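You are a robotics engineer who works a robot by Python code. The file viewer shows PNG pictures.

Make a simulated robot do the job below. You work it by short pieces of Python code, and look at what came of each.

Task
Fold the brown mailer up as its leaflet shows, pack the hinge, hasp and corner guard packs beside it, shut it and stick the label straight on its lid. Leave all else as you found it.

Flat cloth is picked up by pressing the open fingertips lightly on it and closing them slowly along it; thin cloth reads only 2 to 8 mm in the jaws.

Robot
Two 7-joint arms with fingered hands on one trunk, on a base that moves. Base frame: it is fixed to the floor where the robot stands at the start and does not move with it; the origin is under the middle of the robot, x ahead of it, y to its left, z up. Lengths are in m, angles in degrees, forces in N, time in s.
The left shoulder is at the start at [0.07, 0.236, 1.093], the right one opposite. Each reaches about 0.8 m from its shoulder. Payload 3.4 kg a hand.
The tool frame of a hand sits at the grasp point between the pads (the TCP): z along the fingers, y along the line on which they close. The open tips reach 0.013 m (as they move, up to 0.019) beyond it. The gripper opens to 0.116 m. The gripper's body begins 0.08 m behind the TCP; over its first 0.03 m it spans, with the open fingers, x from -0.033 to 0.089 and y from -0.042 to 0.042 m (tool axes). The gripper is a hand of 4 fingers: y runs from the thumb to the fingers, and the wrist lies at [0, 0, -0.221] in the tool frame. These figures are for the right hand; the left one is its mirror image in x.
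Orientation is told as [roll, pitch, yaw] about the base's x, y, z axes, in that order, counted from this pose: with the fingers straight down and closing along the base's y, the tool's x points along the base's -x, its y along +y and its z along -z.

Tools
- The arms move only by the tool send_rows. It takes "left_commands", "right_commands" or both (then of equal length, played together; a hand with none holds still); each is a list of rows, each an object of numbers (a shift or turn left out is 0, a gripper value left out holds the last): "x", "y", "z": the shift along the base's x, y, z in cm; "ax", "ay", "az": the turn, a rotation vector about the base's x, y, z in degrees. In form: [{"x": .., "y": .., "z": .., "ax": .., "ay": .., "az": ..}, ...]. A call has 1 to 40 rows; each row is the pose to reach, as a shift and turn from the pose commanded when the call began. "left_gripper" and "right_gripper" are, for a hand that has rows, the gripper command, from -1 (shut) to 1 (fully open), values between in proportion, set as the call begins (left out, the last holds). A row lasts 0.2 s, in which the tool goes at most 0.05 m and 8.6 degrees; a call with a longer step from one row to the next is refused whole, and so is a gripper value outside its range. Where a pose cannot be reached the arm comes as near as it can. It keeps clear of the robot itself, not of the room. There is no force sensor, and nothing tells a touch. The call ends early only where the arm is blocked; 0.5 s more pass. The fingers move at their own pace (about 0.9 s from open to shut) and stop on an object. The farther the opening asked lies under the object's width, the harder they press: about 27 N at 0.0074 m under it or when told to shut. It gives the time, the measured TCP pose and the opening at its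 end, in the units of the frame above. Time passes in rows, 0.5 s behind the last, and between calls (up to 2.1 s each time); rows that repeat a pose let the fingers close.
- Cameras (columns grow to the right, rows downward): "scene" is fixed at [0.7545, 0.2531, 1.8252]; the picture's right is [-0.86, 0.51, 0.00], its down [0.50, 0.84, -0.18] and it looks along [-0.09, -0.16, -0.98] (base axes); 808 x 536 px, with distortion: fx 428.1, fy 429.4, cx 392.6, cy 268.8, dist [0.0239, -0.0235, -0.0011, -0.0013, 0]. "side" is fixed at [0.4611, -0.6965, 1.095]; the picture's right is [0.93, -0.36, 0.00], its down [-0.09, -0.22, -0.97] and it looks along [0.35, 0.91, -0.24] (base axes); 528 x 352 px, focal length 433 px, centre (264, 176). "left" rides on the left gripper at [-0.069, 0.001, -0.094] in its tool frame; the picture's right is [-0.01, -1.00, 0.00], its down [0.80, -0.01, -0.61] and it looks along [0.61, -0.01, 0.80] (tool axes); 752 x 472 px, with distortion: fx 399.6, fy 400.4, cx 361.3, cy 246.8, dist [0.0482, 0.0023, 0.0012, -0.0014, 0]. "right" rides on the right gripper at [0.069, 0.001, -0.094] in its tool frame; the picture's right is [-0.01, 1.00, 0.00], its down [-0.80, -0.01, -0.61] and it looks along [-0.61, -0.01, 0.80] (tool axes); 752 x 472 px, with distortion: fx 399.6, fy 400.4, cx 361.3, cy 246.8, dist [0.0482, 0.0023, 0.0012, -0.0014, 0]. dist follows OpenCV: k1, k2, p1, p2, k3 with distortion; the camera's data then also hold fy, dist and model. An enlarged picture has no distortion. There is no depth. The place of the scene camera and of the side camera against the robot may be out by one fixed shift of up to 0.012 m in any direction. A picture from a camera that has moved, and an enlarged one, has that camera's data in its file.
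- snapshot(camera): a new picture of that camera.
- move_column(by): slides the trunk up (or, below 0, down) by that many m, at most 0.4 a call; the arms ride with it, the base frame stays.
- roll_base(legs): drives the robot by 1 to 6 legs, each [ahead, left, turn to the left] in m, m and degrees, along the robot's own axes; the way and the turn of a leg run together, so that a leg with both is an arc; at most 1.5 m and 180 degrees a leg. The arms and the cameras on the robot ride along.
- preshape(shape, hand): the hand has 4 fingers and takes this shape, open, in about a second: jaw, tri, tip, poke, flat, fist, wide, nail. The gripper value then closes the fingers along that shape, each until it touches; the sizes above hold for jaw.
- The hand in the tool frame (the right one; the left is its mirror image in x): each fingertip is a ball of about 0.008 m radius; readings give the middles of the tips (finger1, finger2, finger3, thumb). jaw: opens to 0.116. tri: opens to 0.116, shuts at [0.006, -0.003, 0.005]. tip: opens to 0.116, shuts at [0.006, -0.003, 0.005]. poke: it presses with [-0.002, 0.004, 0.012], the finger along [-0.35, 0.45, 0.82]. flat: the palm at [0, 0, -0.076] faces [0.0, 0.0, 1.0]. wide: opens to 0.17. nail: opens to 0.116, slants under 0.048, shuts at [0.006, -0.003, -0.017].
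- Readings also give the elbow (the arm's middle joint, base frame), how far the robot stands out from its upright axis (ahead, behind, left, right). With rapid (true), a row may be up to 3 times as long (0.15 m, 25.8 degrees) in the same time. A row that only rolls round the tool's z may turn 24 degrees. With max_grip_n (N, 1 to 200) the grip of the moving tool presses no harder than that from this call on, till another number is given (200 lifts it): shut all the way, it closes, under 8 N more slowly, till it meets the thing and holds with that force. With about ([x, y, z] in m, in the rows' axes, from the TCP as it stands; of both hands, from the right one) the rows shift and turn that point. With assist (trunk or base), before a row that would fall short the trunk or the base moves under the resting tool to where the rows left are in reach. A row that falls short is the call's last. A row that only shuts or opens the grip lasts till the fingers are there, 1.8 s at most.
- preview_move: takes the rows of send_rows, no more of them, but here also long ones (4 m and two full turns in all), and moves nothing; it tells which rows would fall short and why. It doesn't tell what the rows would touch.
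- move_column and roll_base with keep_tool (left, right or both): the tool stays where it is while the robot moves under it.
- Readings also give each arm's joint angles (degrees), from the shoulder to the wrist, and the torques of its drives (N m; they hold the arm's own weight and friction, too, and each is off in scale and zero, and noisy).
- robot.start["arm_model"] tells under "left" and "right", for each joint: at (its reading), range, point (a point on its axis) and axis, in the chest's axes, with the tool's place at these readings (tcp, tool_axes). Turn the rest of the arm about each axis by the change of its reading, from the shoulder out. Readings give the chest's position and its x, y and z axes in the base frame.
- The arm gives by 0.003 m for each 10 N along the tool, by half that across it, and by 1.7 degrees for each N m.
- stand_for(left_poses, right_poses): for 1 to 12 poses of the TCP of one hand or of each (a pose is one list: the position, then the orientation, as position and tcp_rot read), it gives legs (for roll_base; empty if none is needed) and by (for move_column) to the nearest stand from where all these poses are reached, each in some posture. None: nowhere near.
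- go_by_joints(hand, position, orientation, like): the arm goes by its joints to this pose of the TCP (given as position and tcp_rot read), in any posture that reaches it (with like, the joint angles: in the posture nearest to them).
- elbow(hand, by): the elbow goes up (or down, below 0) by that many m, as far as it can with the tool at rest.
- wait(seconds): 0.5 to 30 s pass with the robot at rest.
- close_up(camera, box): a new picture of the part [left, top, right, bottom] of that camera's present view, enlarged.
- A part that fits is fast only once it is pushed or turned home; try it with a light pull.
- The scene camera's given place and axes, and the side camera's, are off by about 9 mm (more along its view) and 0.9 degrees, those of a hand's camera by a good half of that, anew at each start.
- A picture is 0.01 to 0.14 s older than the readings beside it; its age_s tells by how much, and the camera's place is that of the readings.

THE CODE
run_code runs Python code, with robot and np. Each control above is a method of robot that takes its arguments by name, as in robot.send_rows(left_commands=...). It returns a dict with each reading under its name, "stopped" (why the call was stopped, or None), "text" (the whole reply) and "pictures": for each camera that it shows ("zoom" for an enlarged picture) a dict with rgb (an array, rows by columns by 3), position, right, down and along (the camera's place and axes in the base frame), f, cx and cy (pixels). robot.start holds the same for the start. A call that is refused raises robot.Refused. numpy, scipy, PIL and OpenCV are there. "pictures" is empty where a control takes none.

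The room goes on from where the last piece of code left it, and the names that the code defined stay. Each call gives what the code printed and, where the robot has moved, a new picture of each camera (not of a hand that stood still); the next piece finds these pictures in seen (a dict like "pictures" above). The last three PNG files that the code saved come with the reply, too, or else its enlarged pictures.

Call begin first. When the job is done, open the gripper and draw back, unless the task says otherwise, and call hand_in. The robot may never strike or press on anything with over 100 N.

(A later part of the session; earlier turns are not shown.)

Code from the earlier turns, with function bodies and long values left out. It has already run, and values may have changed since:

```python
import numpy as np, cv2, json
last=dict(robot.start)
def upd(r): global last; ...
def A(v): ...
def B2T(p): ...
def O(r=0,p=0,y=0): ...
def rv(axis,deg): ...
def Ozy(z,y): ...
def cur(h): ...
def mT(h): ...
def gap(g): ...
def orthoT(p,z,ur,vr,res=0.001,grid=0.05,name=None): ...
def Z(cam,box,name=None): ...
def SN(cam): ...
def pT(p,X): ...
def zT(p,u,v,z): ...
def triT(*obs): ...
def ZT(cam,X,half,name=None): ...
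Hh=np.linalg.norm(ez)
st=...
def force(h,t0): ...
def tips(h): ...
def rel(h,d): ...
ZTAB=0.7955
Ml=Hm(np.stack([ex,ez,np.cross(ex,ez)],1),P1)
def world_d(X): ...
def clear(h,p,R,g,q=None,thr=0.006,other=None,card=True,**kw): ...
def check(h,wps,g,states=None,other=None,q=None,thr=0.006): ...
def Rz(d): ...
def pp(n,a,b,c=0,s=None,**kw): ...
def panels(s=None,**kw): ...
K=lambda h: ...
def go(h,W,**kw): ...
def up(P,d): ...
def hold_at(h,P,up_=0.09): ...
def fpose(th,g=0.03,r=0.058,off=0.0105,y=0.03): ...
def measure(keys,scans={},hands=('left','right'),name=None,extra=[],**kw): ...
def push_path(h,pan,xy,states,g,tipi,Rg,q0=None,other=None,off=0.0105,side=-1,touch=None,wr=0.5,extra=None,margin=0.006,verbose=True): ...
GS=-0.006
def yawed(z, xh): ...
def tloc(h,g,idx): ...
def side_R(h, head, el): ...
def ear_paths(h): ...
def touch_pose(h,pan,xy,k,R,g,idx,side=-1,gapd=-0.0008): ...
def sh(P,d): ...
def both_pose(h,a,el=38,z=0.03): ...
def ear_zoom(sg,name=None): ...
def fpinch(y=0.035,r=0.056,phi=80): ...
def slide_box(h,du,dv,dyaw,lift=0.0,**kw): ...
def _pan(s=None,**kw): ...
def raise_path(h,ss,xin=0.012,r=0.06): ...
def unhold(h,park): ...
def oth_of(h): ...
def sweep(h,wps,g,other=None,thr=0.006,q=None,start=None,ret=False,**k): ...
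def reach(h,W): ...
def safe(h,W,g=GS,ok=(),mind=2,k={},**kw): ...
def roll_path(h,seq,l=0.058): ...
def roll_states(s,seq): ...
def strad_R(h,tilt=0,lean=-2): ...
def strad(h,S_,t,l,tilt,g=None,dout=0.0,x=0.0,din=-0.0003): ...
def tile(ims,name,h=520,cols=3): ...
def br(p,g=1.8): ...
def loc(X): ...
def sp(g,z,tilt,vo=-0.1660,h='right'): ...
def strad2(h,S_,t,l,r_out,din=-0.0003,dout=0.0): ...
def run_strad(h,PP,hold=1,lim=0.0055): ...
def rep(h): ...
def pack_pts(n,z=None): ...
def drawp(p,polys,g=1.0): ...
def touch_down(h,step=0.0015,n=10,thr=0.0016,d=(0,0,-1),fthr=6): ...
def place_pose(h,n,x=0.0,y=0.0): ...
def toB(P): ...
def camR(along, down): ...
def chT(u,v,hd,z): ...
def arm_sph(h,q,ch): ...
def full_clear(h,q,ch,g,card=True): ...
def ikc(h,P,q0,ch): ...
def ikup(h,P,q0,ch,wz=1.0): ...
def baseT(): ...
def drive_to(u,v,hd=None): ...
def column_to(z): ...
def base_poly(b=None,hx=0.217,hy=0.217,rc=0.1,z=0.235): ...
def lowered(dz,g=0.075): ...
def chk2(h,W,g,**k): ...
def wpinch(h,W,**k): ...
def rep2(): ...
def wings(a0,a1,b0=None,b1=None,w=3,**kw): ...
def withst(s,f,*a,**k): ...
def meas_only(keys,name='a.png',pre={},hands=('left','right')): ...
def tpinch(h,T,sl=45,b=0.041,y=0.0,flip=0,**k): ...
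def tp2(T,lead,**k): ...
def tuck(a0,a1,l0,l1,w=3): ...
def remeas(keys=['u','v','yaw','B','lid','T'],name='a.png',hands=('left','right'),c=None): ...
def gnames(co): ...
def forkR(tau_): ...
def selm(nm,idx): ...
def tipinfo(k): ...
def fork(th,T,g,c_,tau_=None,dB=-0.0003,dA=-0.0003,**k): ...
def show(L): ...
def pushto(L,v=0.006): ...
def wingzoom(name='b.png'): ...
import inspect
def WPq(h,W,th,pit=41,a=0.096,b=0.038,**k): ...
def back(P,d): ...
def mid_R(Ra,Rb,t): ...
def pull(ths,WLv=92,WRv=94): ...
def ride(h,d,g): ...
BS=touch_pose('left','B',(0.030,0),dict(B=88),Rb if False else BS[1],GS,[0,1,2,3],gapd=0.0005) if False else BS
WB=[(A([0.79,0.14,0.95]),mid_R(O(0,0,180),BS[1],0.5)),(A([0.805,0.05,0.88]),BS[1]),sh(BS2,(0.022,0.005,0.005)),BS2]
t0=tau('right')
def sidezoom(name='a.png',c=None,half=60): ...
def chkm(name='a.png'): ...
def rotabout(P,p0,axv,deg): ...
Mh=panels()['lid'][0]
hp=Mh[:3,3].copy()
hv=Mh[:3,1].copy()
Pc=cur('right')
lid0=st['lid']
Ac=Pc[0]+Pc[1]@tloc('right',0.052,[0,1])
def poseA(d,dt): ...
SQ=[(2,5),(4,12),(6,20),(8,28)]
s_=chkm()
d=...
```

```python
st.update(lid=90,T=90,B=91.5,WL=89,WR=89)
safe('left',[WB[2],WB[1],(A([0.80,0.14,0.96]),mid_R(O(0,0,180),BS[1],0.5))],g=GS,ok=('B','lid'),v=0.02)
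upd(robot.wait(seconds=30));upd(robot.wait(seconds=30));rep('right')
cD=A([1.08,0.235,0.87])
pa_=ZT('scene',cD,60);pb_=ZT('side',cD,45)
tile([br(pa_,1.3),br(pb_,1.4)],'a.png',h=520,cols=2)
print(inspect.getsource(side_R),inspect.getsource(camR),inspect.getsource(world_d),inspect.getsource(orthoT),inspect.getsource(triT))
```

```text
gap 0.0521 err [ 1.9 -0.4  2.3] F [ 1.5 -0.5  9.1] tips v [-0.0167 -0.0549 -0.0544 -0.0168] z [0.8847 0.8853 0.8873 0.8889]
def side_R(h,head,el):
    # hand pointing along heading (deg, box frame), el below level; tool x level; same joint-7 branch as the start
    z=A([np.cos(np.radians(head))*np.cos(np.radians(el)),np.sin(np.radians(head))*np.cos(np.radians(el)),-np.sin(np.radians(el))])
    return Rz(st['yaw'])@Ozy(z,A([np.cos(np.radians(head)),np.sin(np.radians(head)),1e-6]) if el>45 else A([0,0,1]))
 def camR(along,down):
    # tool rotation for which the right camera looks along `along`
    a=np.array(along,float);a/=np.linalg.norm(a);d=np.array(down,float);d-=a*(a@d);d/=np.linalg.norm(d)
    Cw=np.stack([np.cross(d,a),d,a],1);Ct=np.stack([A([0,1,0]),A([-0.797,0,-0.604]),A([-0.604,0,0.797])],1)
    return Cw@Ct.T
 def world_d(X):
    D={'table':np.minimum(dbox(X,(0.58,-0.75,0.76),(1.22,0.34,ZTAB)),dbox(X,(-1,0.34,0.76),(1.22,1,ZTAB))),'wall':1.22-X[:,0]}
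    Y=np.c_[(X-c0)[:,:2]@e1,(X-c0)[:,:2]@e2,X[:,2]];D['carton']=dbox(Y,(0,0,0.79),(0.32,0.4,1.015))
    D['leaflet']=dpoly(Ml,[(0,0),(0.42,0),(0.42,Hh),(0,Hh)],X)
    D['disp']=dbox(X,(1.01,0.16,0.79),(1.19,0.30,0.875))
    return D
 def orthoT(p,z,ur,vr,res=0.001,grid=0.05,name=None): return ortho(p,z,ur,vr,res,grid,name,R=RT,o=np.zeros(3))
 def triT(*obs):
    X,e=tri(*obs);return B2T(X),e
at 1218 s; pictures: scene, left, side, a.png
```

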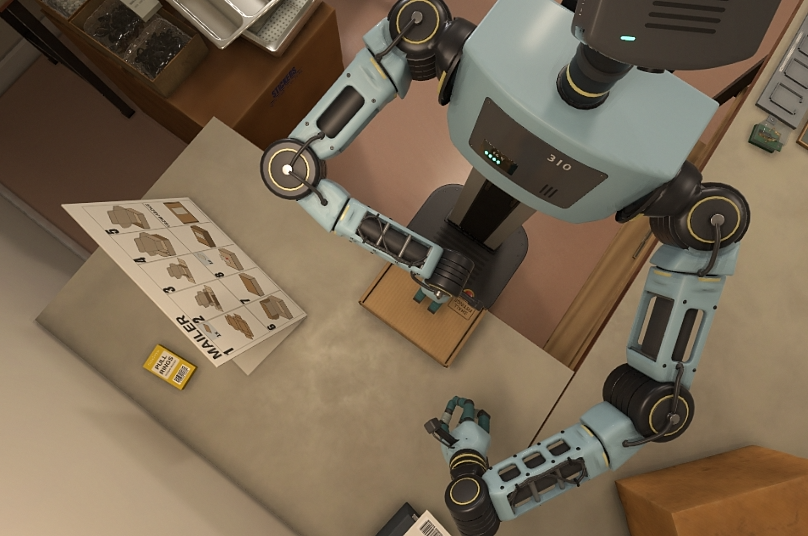

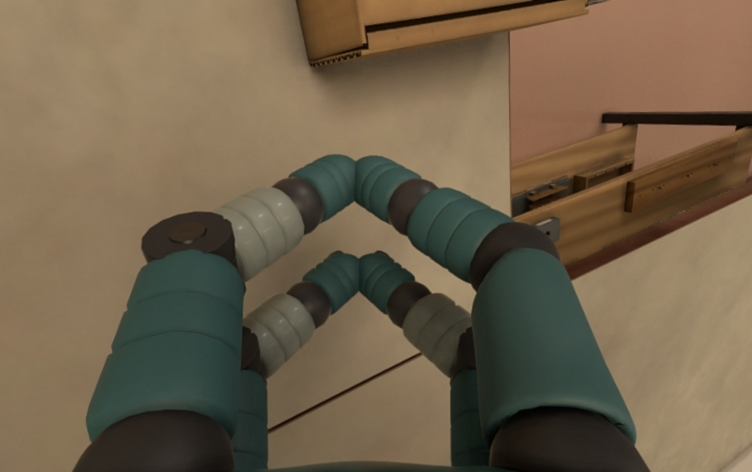

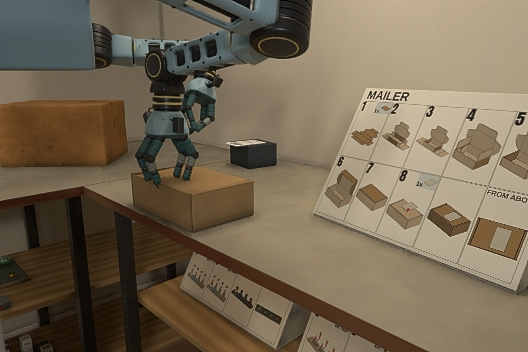

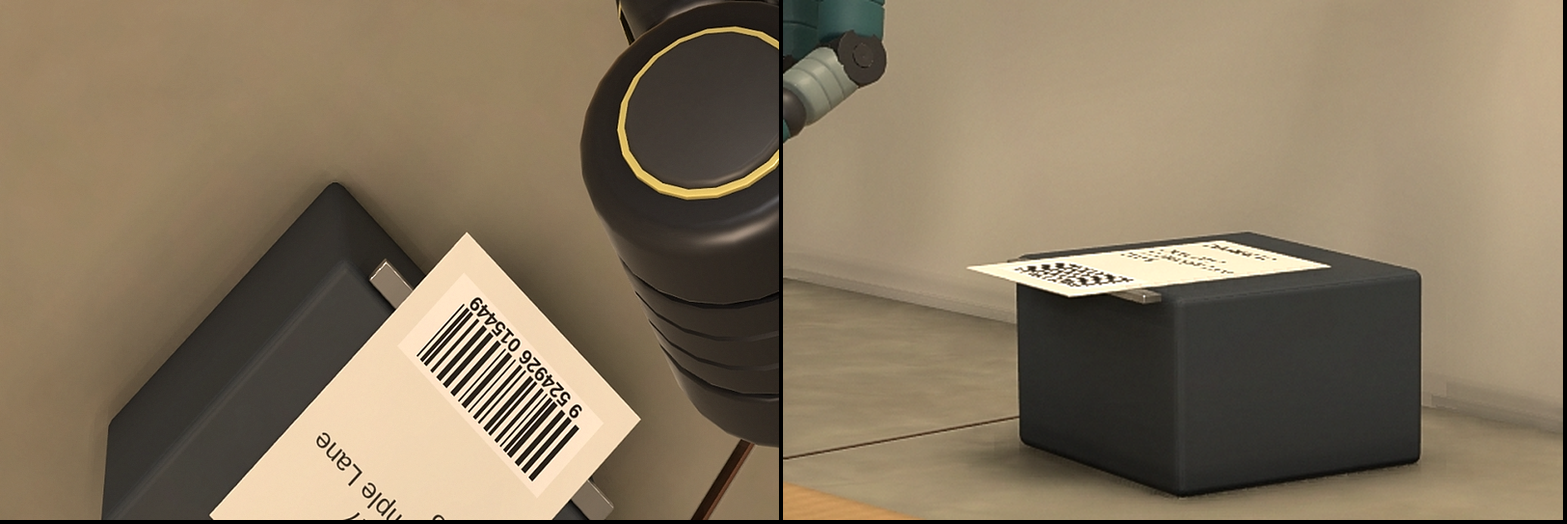

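```python
go('right',[rel('right',(0,0,0.012))],v=0.002,quiet=True)
go('right',[rel('right',(0,0,0.05))],v=0.015,quiet=True)
upd(robot.wait(seconds=5))
sidezoom(c=pp('lid',0.1,0),half=75)
```

```text
at 1226 s; pictures: scene, right, side, a.png
```

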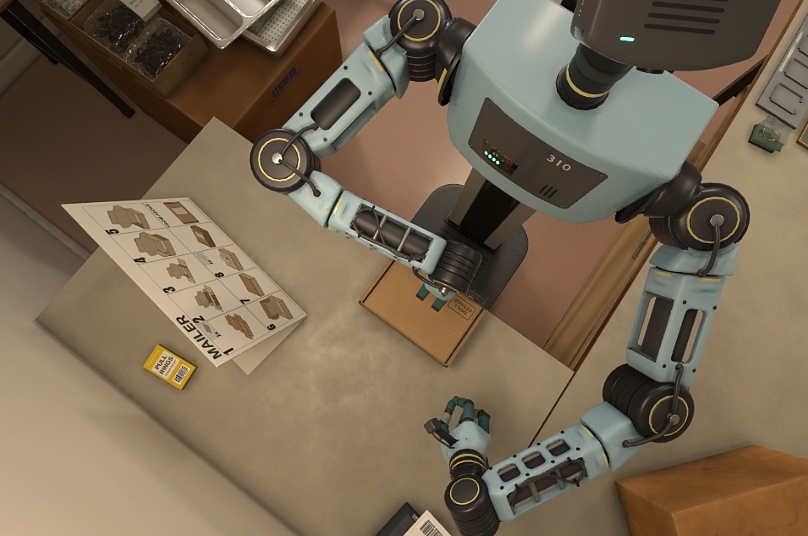

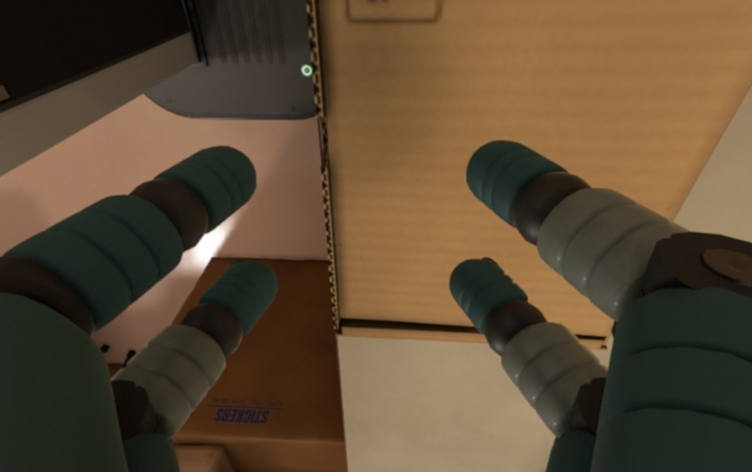

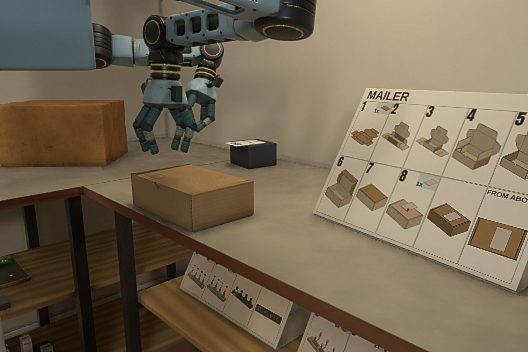

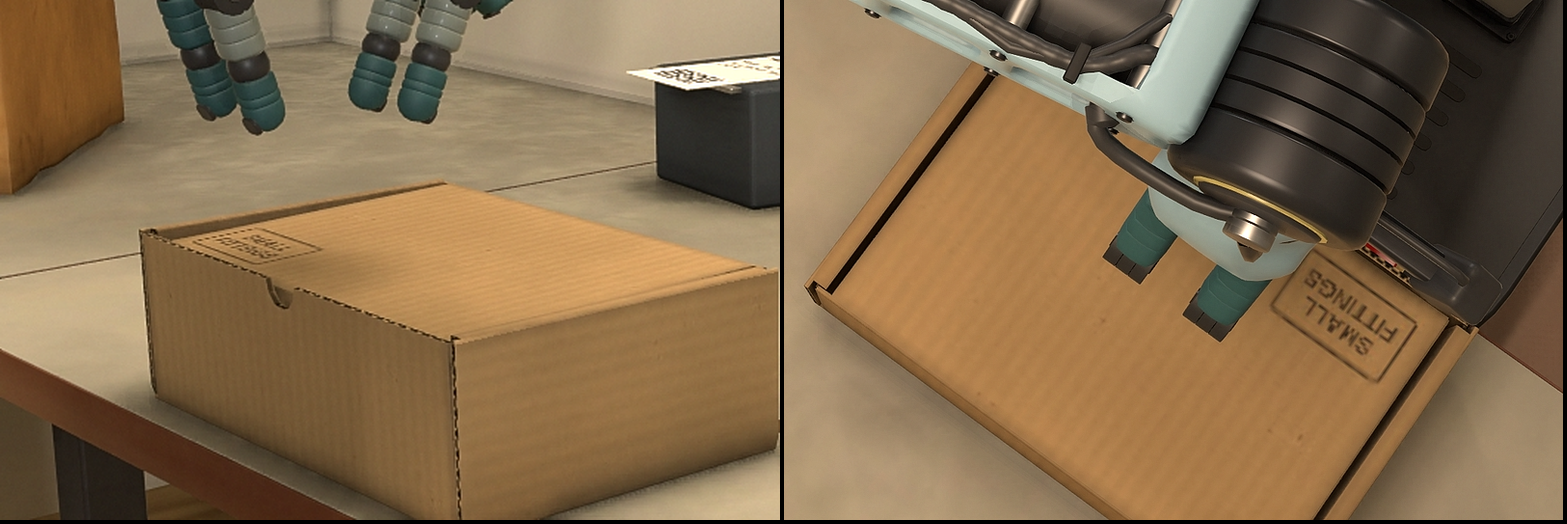

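```python
safe('right',[(A([0.63,-0.10,1.0]),O(0,0,-60)),(A([0.64,-0.22,1.02]),O(0,0,0))],g=0.052)
pa_=Z('side',[455,190,528,280]);pb_=Z('side',[385,160,485,260]);pc_=Z('scene',[150,190,230,260])
tile([br(pa_,1.2),br(pb_,1.2),br(pc_,1.2)],'a.png',h=520,cols=3)
print(Ml.round(3),Hh)
```

```text
[[-0.128  0.476 -0.87   0.841]
 [-0.992 -0.061  0.112 -0.244]
 [ 0.     0.877  0.48   0.795]
 [ 0.     0.     0.     1.   ]] 0.3013297531124794
at 1229 s; pictures: scene, right, side
```

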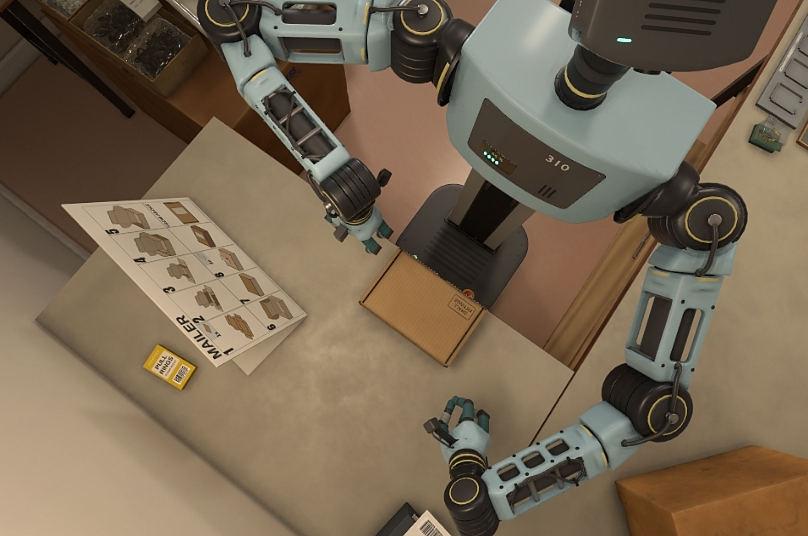

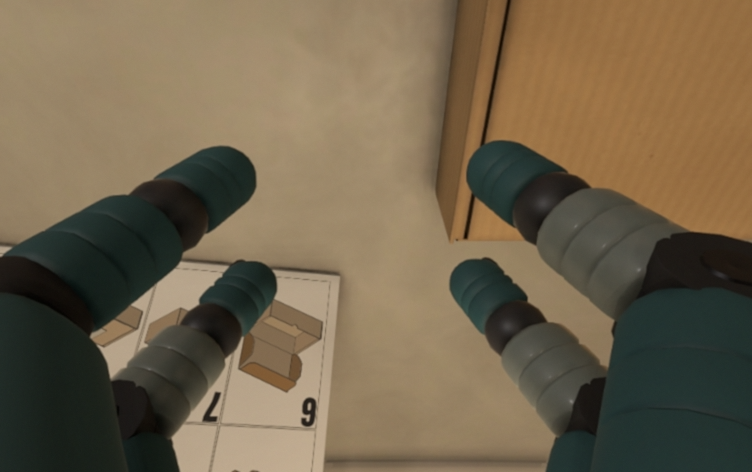

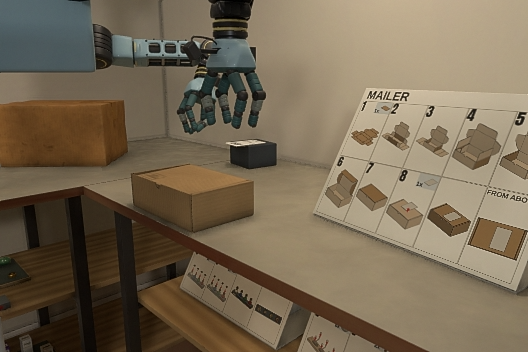

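```python
Rv_=Rz(-7)@side_R('right',0,68) if False else Rz(-7)@rv([0,1,0],-20)@O(0,0,0)
W_=[(A([0.65,-0.40,1.0]),O(0,0,0)),(A([0.68,-0.53,0.97]),Rv_)]
print(Rv_[:,2].round(2));check('right',W_,0.116)
safe('right',W_,g=0.116,gr=1)
def leafortho(p,xr,yr,res=0.0002):
    xs=np.arange(*xr,res);ys=np.arange(yr[1],yr[0],-res);Xg,Yg=np.meshgrid(xs,ys)
    X=np.c_[Xg.ravel(),Yg.ravel(),np.zeros(Xg.size)]@Ml[:3,:3].T+Ml[:3,3]
    u=pT(p,X).astype(np.float32).reshape(*Xg.shape,2)
    return cv2.remap(np.asarray(p['rgb']),u[...,0],u[...,1],cv2.INTER_CUBIC)
import cv2
from PIL import Image
cL=Ml[:3,:3]@A([0.29,0.075,0])+Ml[:3,3]
pl_=ZT('right',cL,190)
im_=leafortho(pl_,(0.15,0.43),(0.0,0.15));Image.fromarray(np.clip(im_*1.25,0,255).astype(np.uint8)).save('a.png');print(im_.shape)
```

```text
[ 0.34 -0.04 -0.94]
0 [ 0.65 -0.4   1.  ] d 0.288 [ 88  97 -94 132  86 -85 -55]  []
1 [ 0.68 -0.53  0.97] d 0.333 [  86  113 -102  122   77  -57  -72]  []
(750, 1400, 3)
at 1233 s; pictures: scene, right, side, a.png
```

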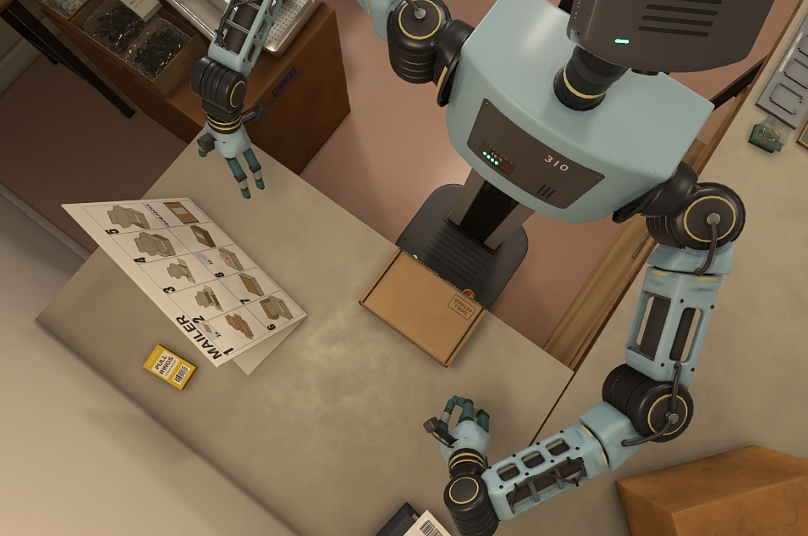

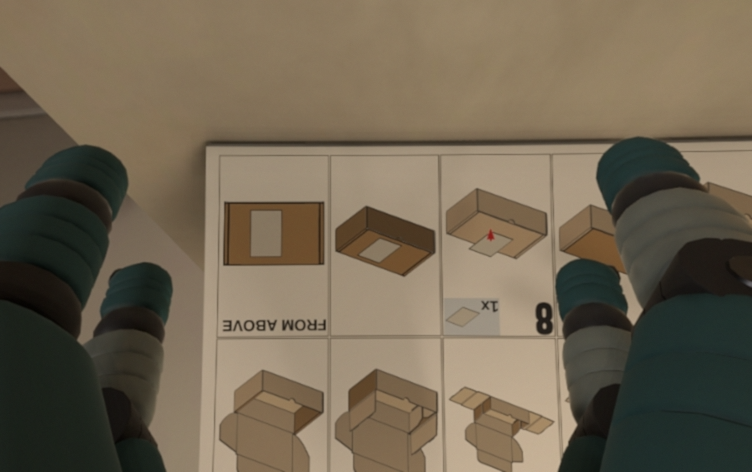

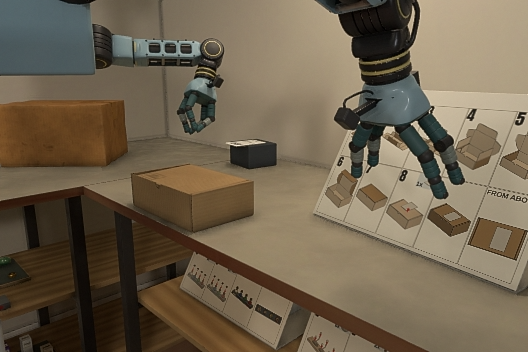

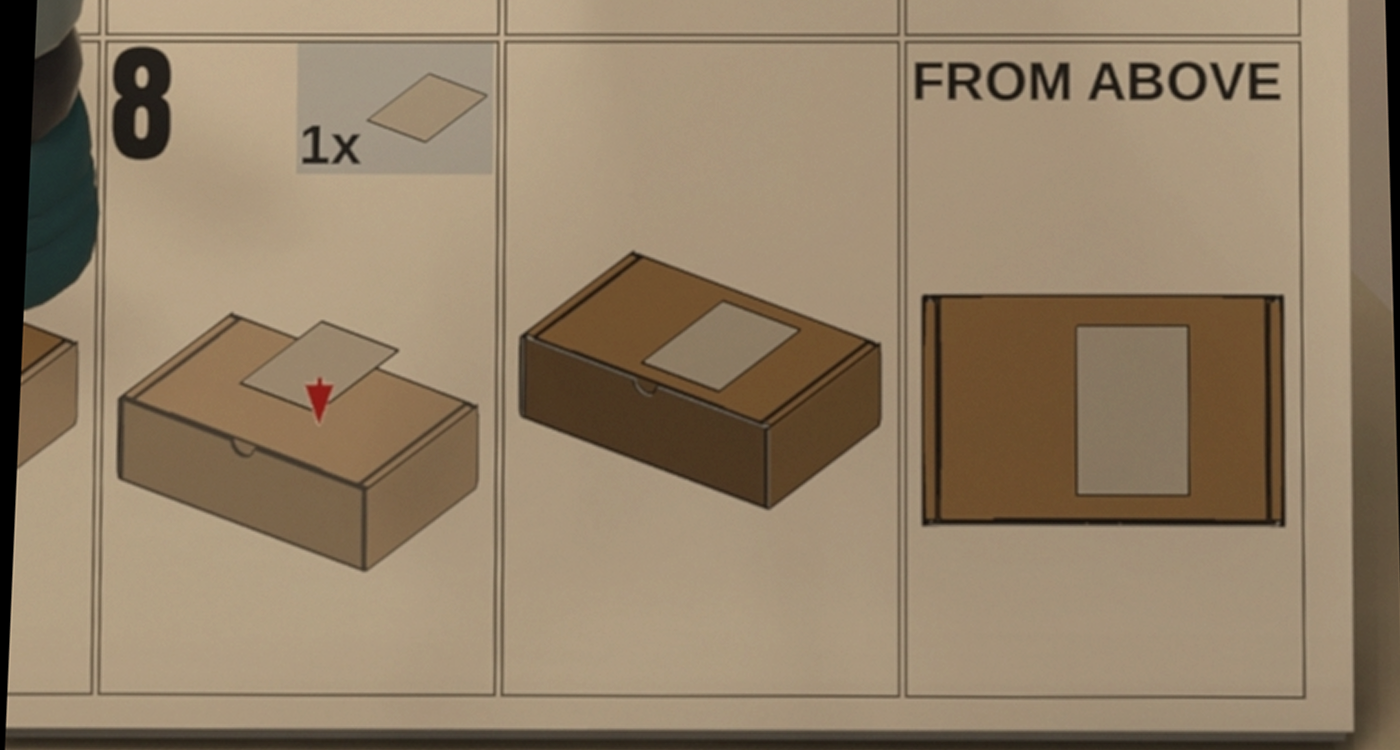

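```python
safe('right',[(A([0.65,-0.40,1.0]),O(0,0,0)),(A([0.68,-0.22,1.0]),O(0,0,0))],g=0.116)
Rl_=rv([0,1,0],-12)@O(0,0,180)
W_=[(A([0.82,0.17,0.98]),O(0,0,180)),(A([0.93,0.225,0.985]),Rl_)]
check('left',W_,0.116);safe('left',W_,g=0.116,gl=1)
pA=SN('left');pS=ZT('scene',A([1.07,0.23,0.87]),60);pD=ZT('side',A([1.07,0.23,0.86]),40);pZ=ZT('left',A([1.07,0.23,0.87]),130)
for n,p in (('a.png',pZ),('b.png',pS),('c.png',pD)): Image.fromarray(np.clip(np.asarray(p['rgb'])*1.1,0,255).astype(np.uint8)).save(n);print(np.asarray(p['rgb']).shape)
```

```text
0 [0.82 0.17 0.98] d 0.431 [ 70  46 -73  96  77 -94 -43]  []
1 [0.93  0.225 0.985] d 0.494 [ 73  41 -72  75  70 -82 -59]  []
(472, 752, 3)
(539, 808, 3)
(352, 528, 3)
at 1240 s; pictures: scene, right, left, side, a.png, b.png, c.png
```

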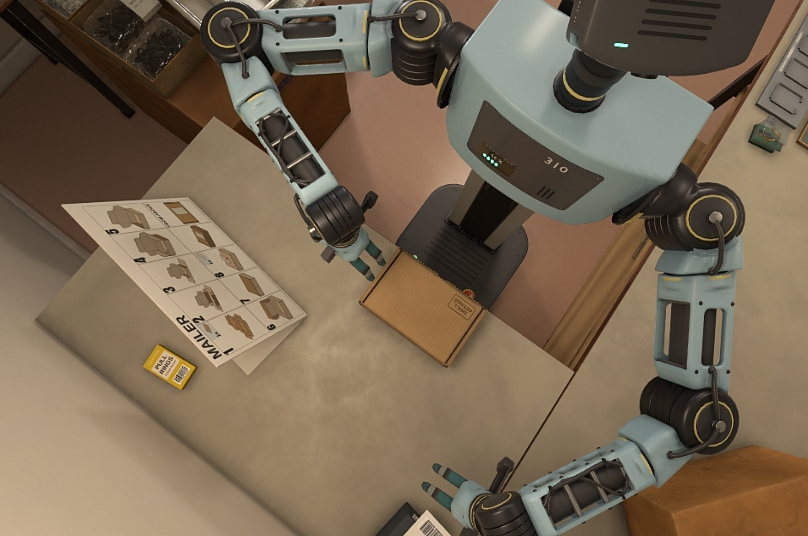

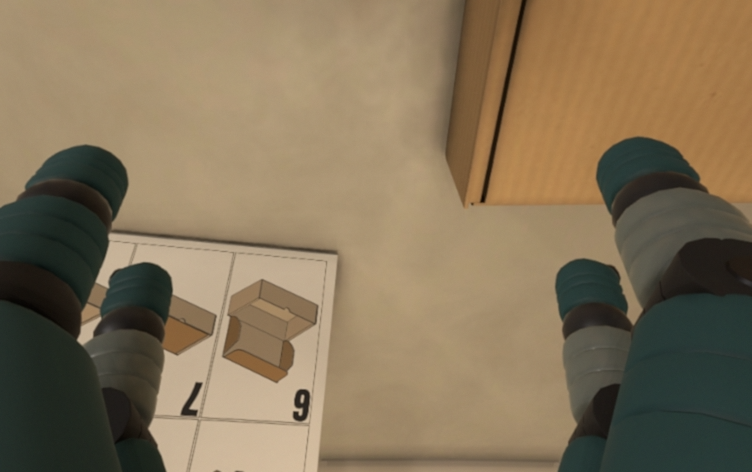

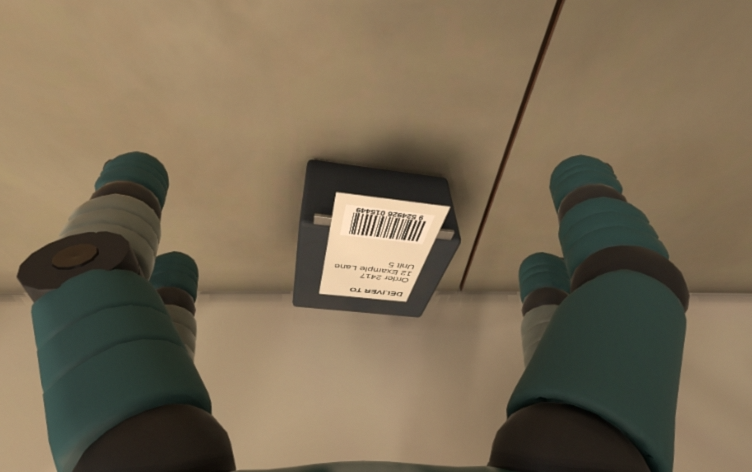

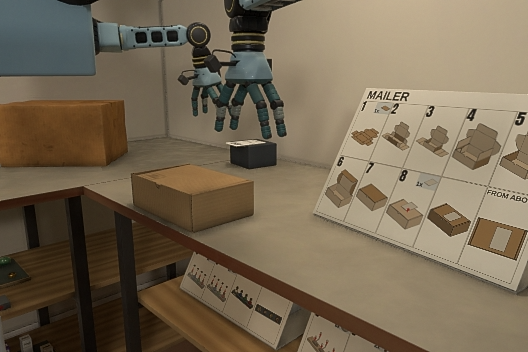

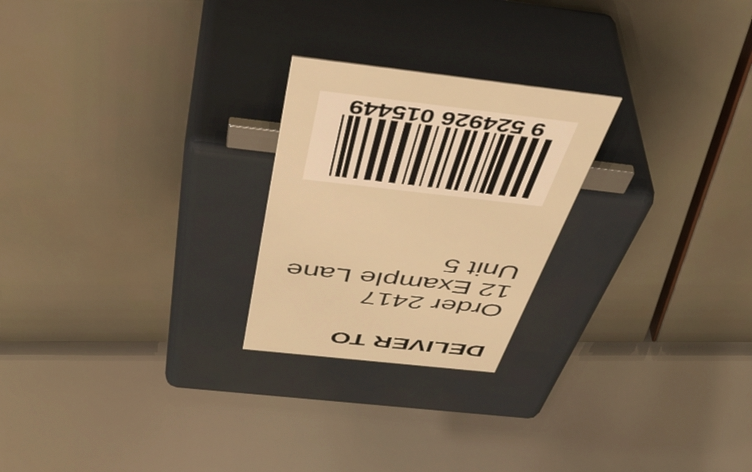

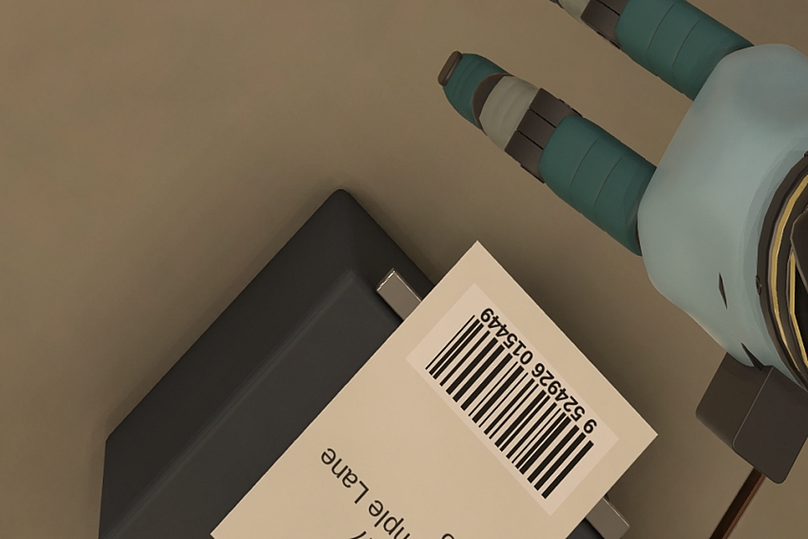

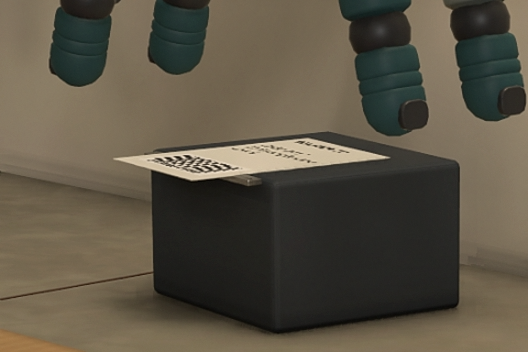

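```python
NR=triT((pZ,292,55.5),(pS,477.5,240.5),(pD,193,181));NL=triT((pZ,622,97),(pS,658,434),(pD,113,159))
FRc=triT((pZ,243,348.5),(pD,390,157.5));FLc=triT((pZ,494.5,372),(pD,306,138))
for x in (NR,NL,FRc,FLc): print(x[0].round(4),np.round(x[1],4))
for z in (0.872,0.875,0.878,0.881):
    C4=A([zT(pZ,*c,z) for c in ((292,55.5),(622,97),(494.5,372),(243,348.5))]);print(z,C4[:,:2].round(4).tolist(),[round(np.linalg.norm(C4[i]-C4[(i+1)%4]),4) for i in range(4)])
print('bar',triT((pZ,228,124),(pS,394,269))[0].round(4),triT((pZ,227,147),(pS,376,290))[0].round(4))
print('front bottom',zT(pA,310,159,ZTAB).round(4),zT(pA,447,178,ZTAB).round(4))
```

```text
[1.0056 0.2099 0.8702] [0.002  0.0015 0.001 ]
[1.0172 0.2841 0.8704] [0.0019 0.0011 0.0011]
[1.117  0.1926 0.8709] [0.0014 0.0014]
[1.1285 0.2663 0.871 ] [0.0016 0.0016]
0.872 [[1.0066, 0.2101], [1.0183, 0.2837], [1.1296, 0.2658], [1.1178, 0.1921]] [np.float64(0.0745), np.float64(0.1128), np.float64(0.0746), np.float64(0.1126)]
0.875 [[1.004, 0.2103], [1.0155, 0.2827], [1.1251, 0.2651], [1.1134, 0.1926]] [np.float64(0.0733), np.float64(0.111), np.float64(0.0734), np.float64(0.1108)]
0.878 [[1.0014, 0.2105], [1.0127, 0.2818], [1.1205, 0.2644], [1.109, 0.1931]] [np.float64(0.0721), np.float64(0.1092), np.float64(0.0723), np.float64(0.1091)]
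0.881 [[0.9987, 0.2107], [1.0099, 0.2808], [1.116, 0.2638], [1.1047, 0.1936]] [np.float64(0.071), np.float64(0.1075), np.float64(0.0711), np.float64(0.1073)]
bar [1.025  0.1941 0.8736] [1.033  0.1932 0.873 ]
front bottom [1.0384 0.1851 0.7955] [1.057  0.2996 0.7955]
at 1240 s; pictures: none, as the robot has not moved
```

```python
LN=A([1.0128,0.2470,0.8712]);lyaw=-9.15;ld=Rz(lyaw)@A([1,0,0])
safe('left',[(A([0.86,0.22,1.04]),rv([0,1,0],-25)@O(0,0,180))],g=0.116,gl=gap(0.03))
safe('right',[(A([0.70,-0.25,1.08]),O(0,0,0))],g=0.116,gr=gap(0.03))
print(lowered(-0.10))
column_to(1.16)
def LR(yaw,pit,sg):
    z=Rz(yaw)@A([np.cos(np.radians(pit)),0,-np.sin(np.radians(pit))]);return Ozy(z,A([0,0,sg*1.]))
def Lpick(sg,pit=3,dep=0.0085):
    R=LR(lyaw,pit,sg);return (LN+ld*dep-R[:,2]*0.005,R)
for sg in (1,-1):
    P=Lpick(sg);print('sg',sg,'cam side',(P[1]@A([-1,0,0])).round(2))
    W_=[(A([0.90,0.25,0.95]),mid_R(cur('left')[1],P[1],0.5)),sh(back(P,0.06),(0,0,0.02)),back(P,0.04),P]
    check('left',W_,0.03);print(reach('left',W_))
```

```text
{}
chest [0.3136, 0.0935, 1.1576] None
sg 1 cam side [-0.16 -0.99 -0.  ]
0 [0.9  0.25 0.95] d 0.367 [ 53  78 -64 113  57 -29  -8]  []
1 [0.957 0.256 0.895] d 0.438 [  5  34 -13  93 -17  -5  51]  ['nail2-disp:33']
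2 [0.977 0.253 0.874] d 0.466 [  9  29 -14  85 -19  -1  50]  ['nail2-disp:13']
3 [1.016 0.246 0.871] d 0.497 [ 18  26 -17  74 -20   2  49]  ['mid2-disp:-9']
True
sg -1 cam side [0.16 0.99 0.  ]
0 [0.9  0.25 0.95] d 0.336 [ 67  68 -82 121  18 -64 -60]  []
1 [0.957 0.256 0.895] d 0.438 [ 54  62 -90  93 -61 -38 -41]  ['nail0-disp:33']
2 [0.977 0.253 0.874] d 0.466 [ 53  56 -90  85 -65 -37 -37]  ['nail0-disp:13']
3 [1.016 0.246 0.871] d 0.497 [ 56  49 -90  74 -67 -33 -33]  ['mid0-disp:-9']
True
at 1245 s; pictures: scene, right, left, side
```

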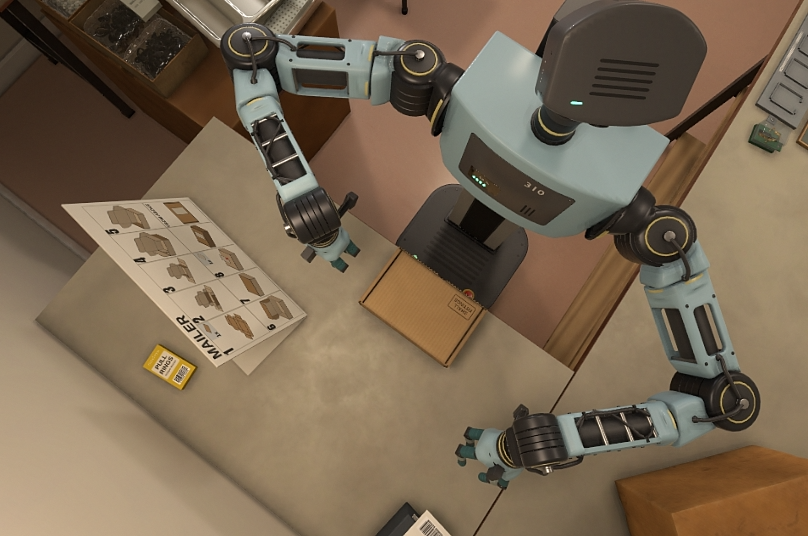

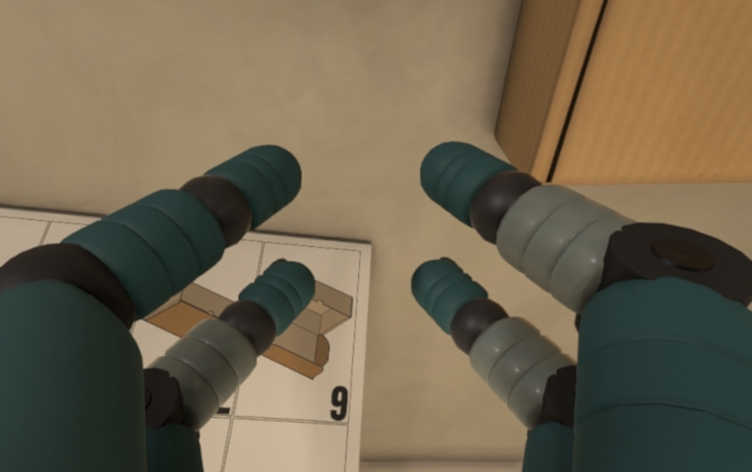

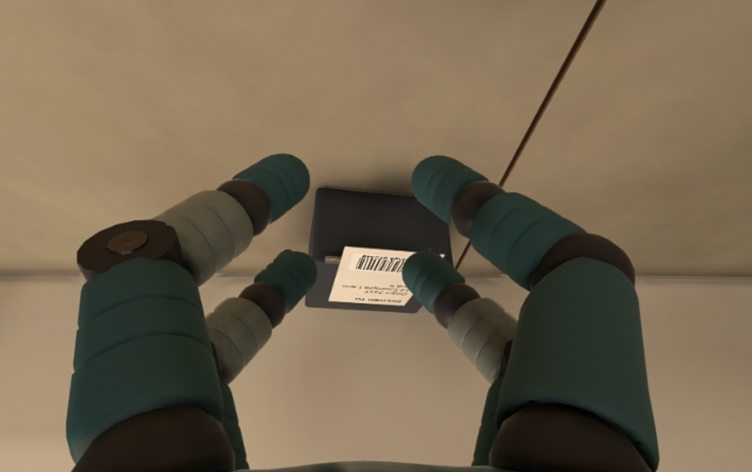

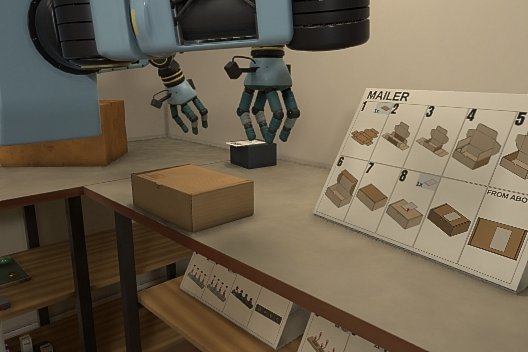

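```python
PLb=Lpick(-1)
W_=[(A([0.90,0.25,0.95]),mid_R(cur('left')[1],PLb[1],0.5)),sh(back(PLb,0.07),(0,0,0.02))]
safe('left',W_,g=0.03,ok=('disp',),v=0.025)
q=A(last['left_joint angles']);print(q,B2T(A(last['left_elbow'])).round(3) if 'left_elbow' in last else '')
check('left',[back(PLb,0.04),PLb],0.03,thr=0.03)
go('left',[back(PLb,0.04)],v=0.012,hold=1)
def labz(name='a.png'):
    p=ZT('side',LN+ld*0.01,28);pl=ZT('left',mT('left')[0]+mT('left')[1][:,2]*0.03,170);ps_=ZT('scene',LN,40)
    tile([br(p,1.4),br(pl,1.3),br(ps_,1.2)],name,h=480,cols=2);return p,pl,ps_
pp_=labz()
```

```text
[ 52.9  63.2 -89.9  94.9 -62.3 -38.8 -41. ] [0.511 0.429 1.068]
0 [0.977 0.253 0.874] d 0.468 [ 53  56 -90  84 -66 -37 -36]  ['prox0-table:19', 'nail0-disp:13']
1 [1.016 0.246 0.871] d 0.499 [ 55  48 -89  73 -68 -33 -32]  ['prox0-table:17', 'mid0-disp:-9']
left p [0.9794 0.2534 0.8725] rpy [-87.2  -0.3  80.6] err mm [ 2.5  0.6 -1.1] deg 0.4 gap 0.03 q [52.6, 55.7, -89.4, 84.1, -66.3, -37.2, -36.2]
at 1250 s; pictures: scene, left, side, a.png
```

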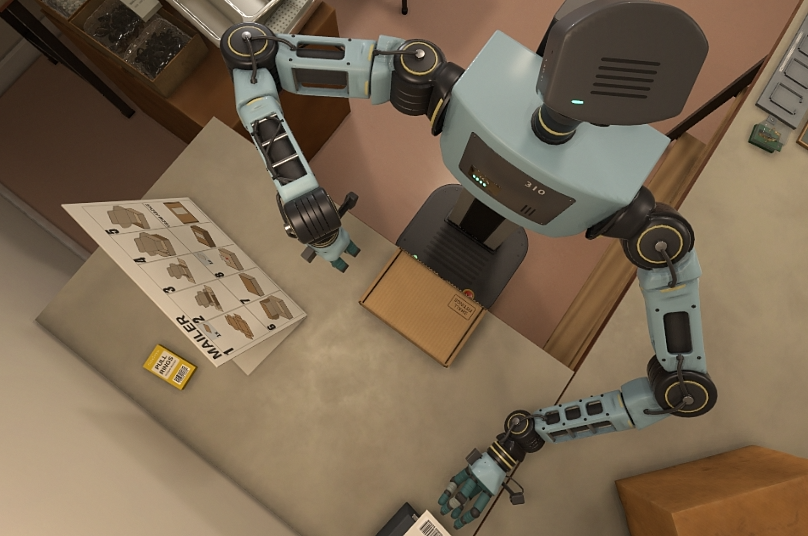

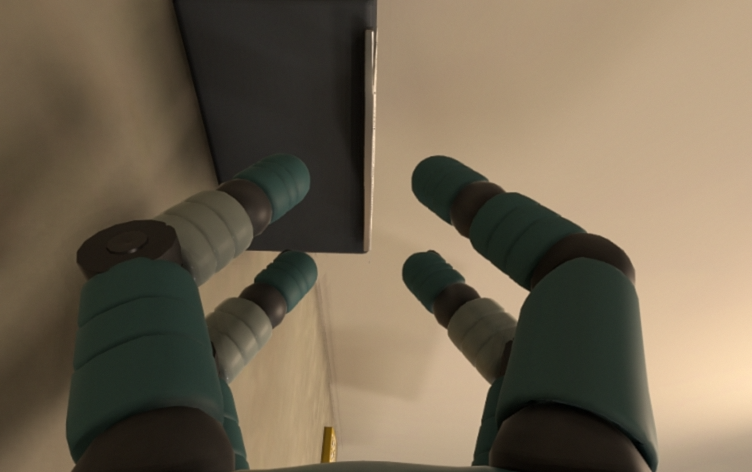

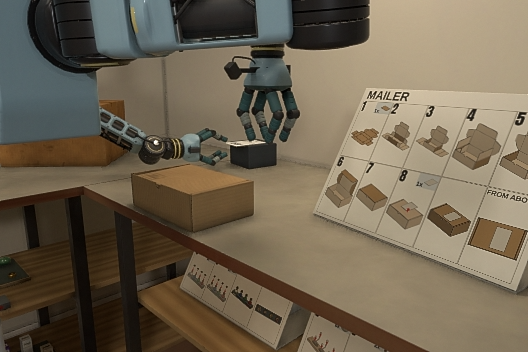

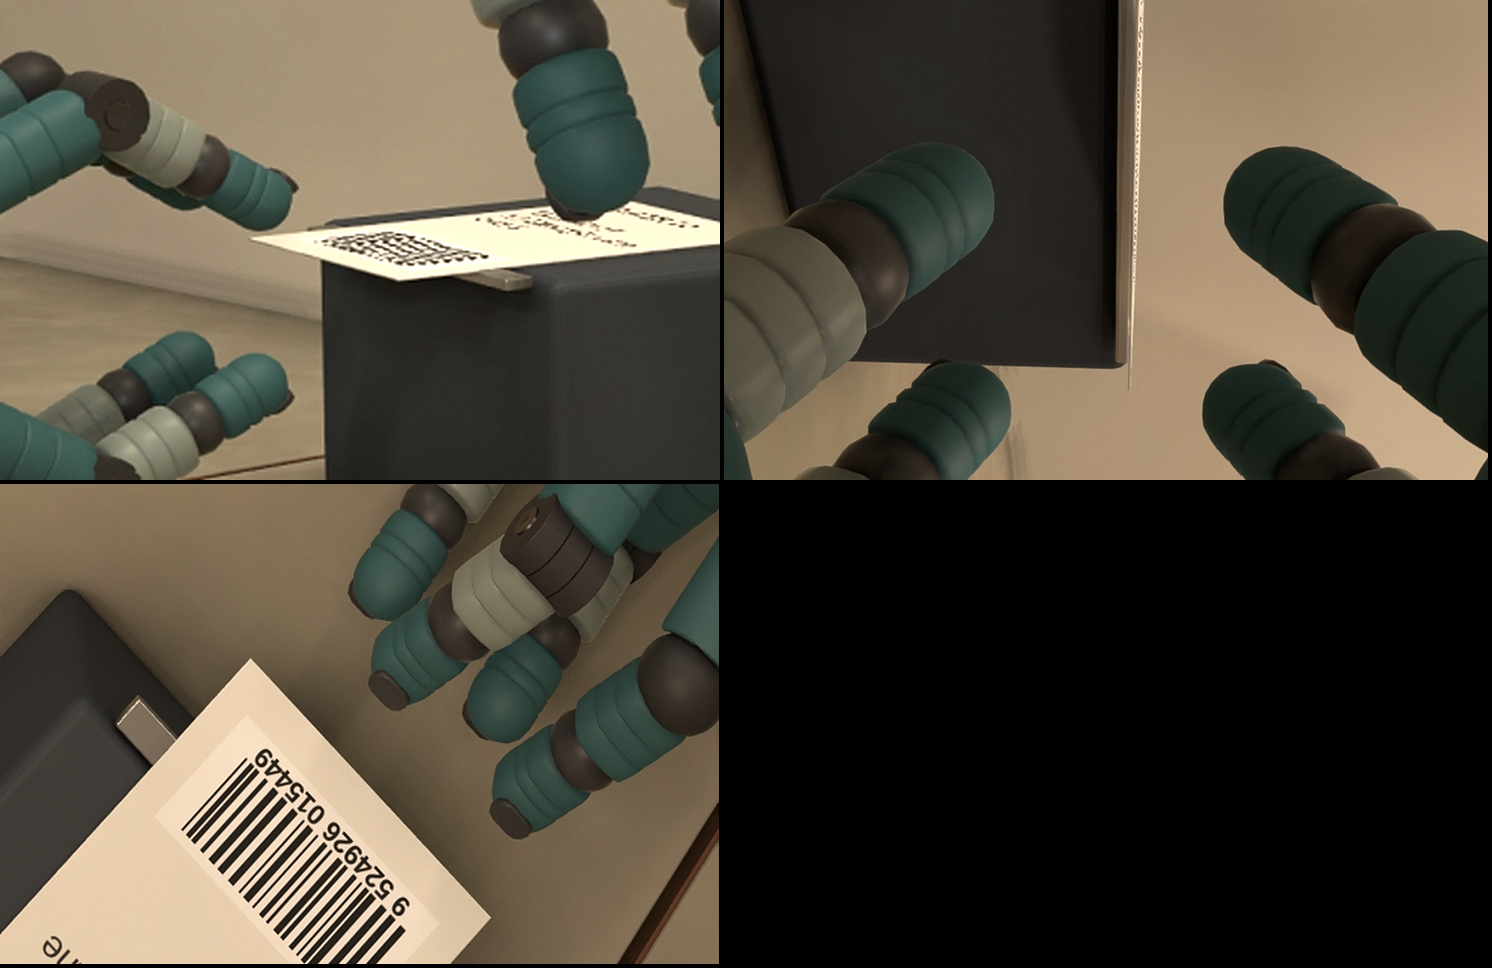

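```python
lw=Rz(lyaw)@A([0,1,0])
def labpoly(N=LN,d=ld,w=lw): return A([N-w*0.0375,N+w*0.0375,N+w*0.0375+d*0.113,N-w*0.0375+d*0.113])
pl=pp_[1];print(np.asarray(pl['rgb']).shape,B2T(pl['position']).round(4))
for dz in (0,0.002,0.004): print(dz,pT(pl,labpoly()+A([0,0,dz])).round(1).tolist())
print('tips',pT(pl,tips('left')).round(1).tolist(),tips('left').round(4))
pz=ZT('left',LN-lw*0.02,60);print(pT(pz,labpoly()).round(1).tolist(),pT(pz,labpoly()+A([0,0,0.002])).round(1).tolist())
Image.fromarray(np.clip(np.asarray(pz['rgb'])*1.2,0,255).astype(np.uint8)).save('a.png')
Image.fromarray(np.clip(np.asarray(pl['rgb'])*1.2,0,255).astype(np.uint8)).save('b.png')
```

```text
(472, 752, 3) [0.8962 0.3416 0.8771]
0 [[377.3, 398.7], [379.2, -3.1], [401.1, -140.8], [396.0, 147.2]]
0.002 [[387.7, 399.1], [393.4, -2.8], [409.4, -140.6], [402.8, 147.4]]
0.004 [[398.0, 399.5], [407.5, -2.5], [417.6, -140.5], [409.7, 147.6]]
tips [[199.5, 207.9], [221.8, 424.7], [523.9, 431.1], [555.6, 213.8]] [[0.9859 0.2714 0.8498]
 [0.98   0.2344 0.8488]
 [0.9814 0.2338 0.895 ]
 [0.9888 0.2697 0.8954]]
[[375.4, 446.6], [380.9, -684.2], [442.5, -1071.7], [428.1, -261.3]] [[404.6, 447.6], [420.6, -683.4], [465.7, -1071.4], [447.3, -260.8]]
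at 1250 s; pictures: a.png, b.png
```

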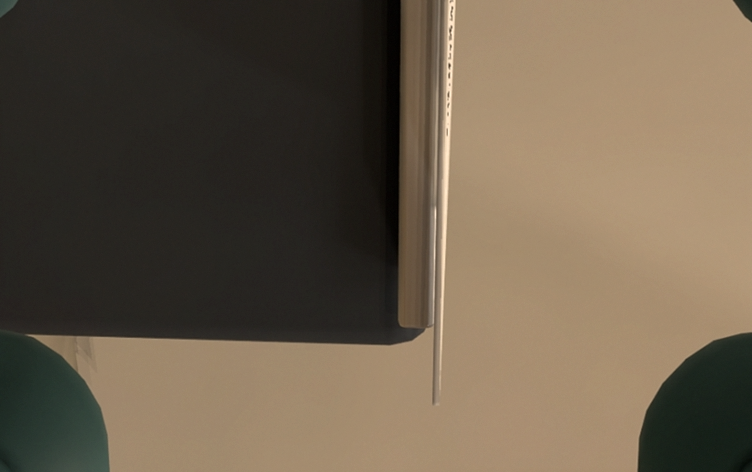

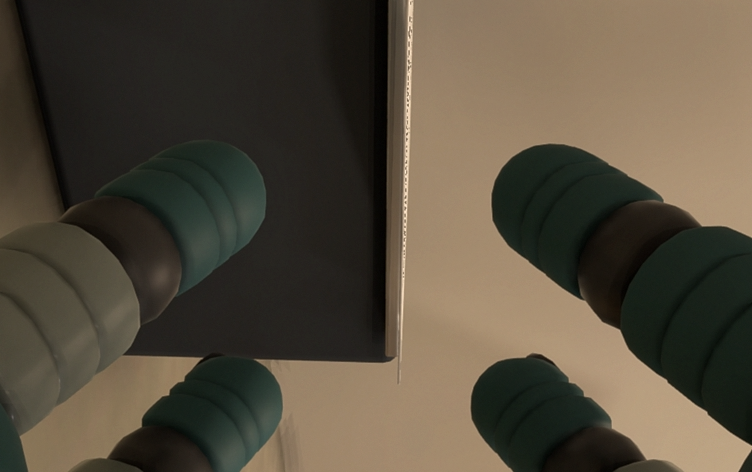

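```python
LN=LN+A([0.001,0,0.004]);PLb=Lpick(-1)
go('left',[back(PLb,0.025),PLb],v=0.005,hold=2)
pp_=labz()
pz=ZT('left',mT('left')[0]+mT('left')[1][:,2]*0.005,110)
print('tips',pT(pz,tips('left')).round(1).tolist(),'label',pT(pz,labpoly(LN)).round(1).tolist())
Image.fromarray(np.clip(np.asarray(pz['rgb'])*1.2,0,255).astype(np.uint8)).save('b.png')
```

```text
left p [1.0199 0.2477 0.8756] rpy [-87.2  -0.2  80.8] err mm [2.6 1.3 0.1] deg 0.3 gap 0.03 q [54.9, 48.5, -88.0, 73.3, -68.4, -32.8, -32.8]
tips [[102.8, 53.0], [138.9, 388.7], [609.0, 397.4], [659.0, 60.6]] label [[370.3, 610.5], [370.6, -93.5], [414.0, -434.6], [405.1, 61.6]]
at 1252 s; pictures: scene, left, side, a.png, b.png
```

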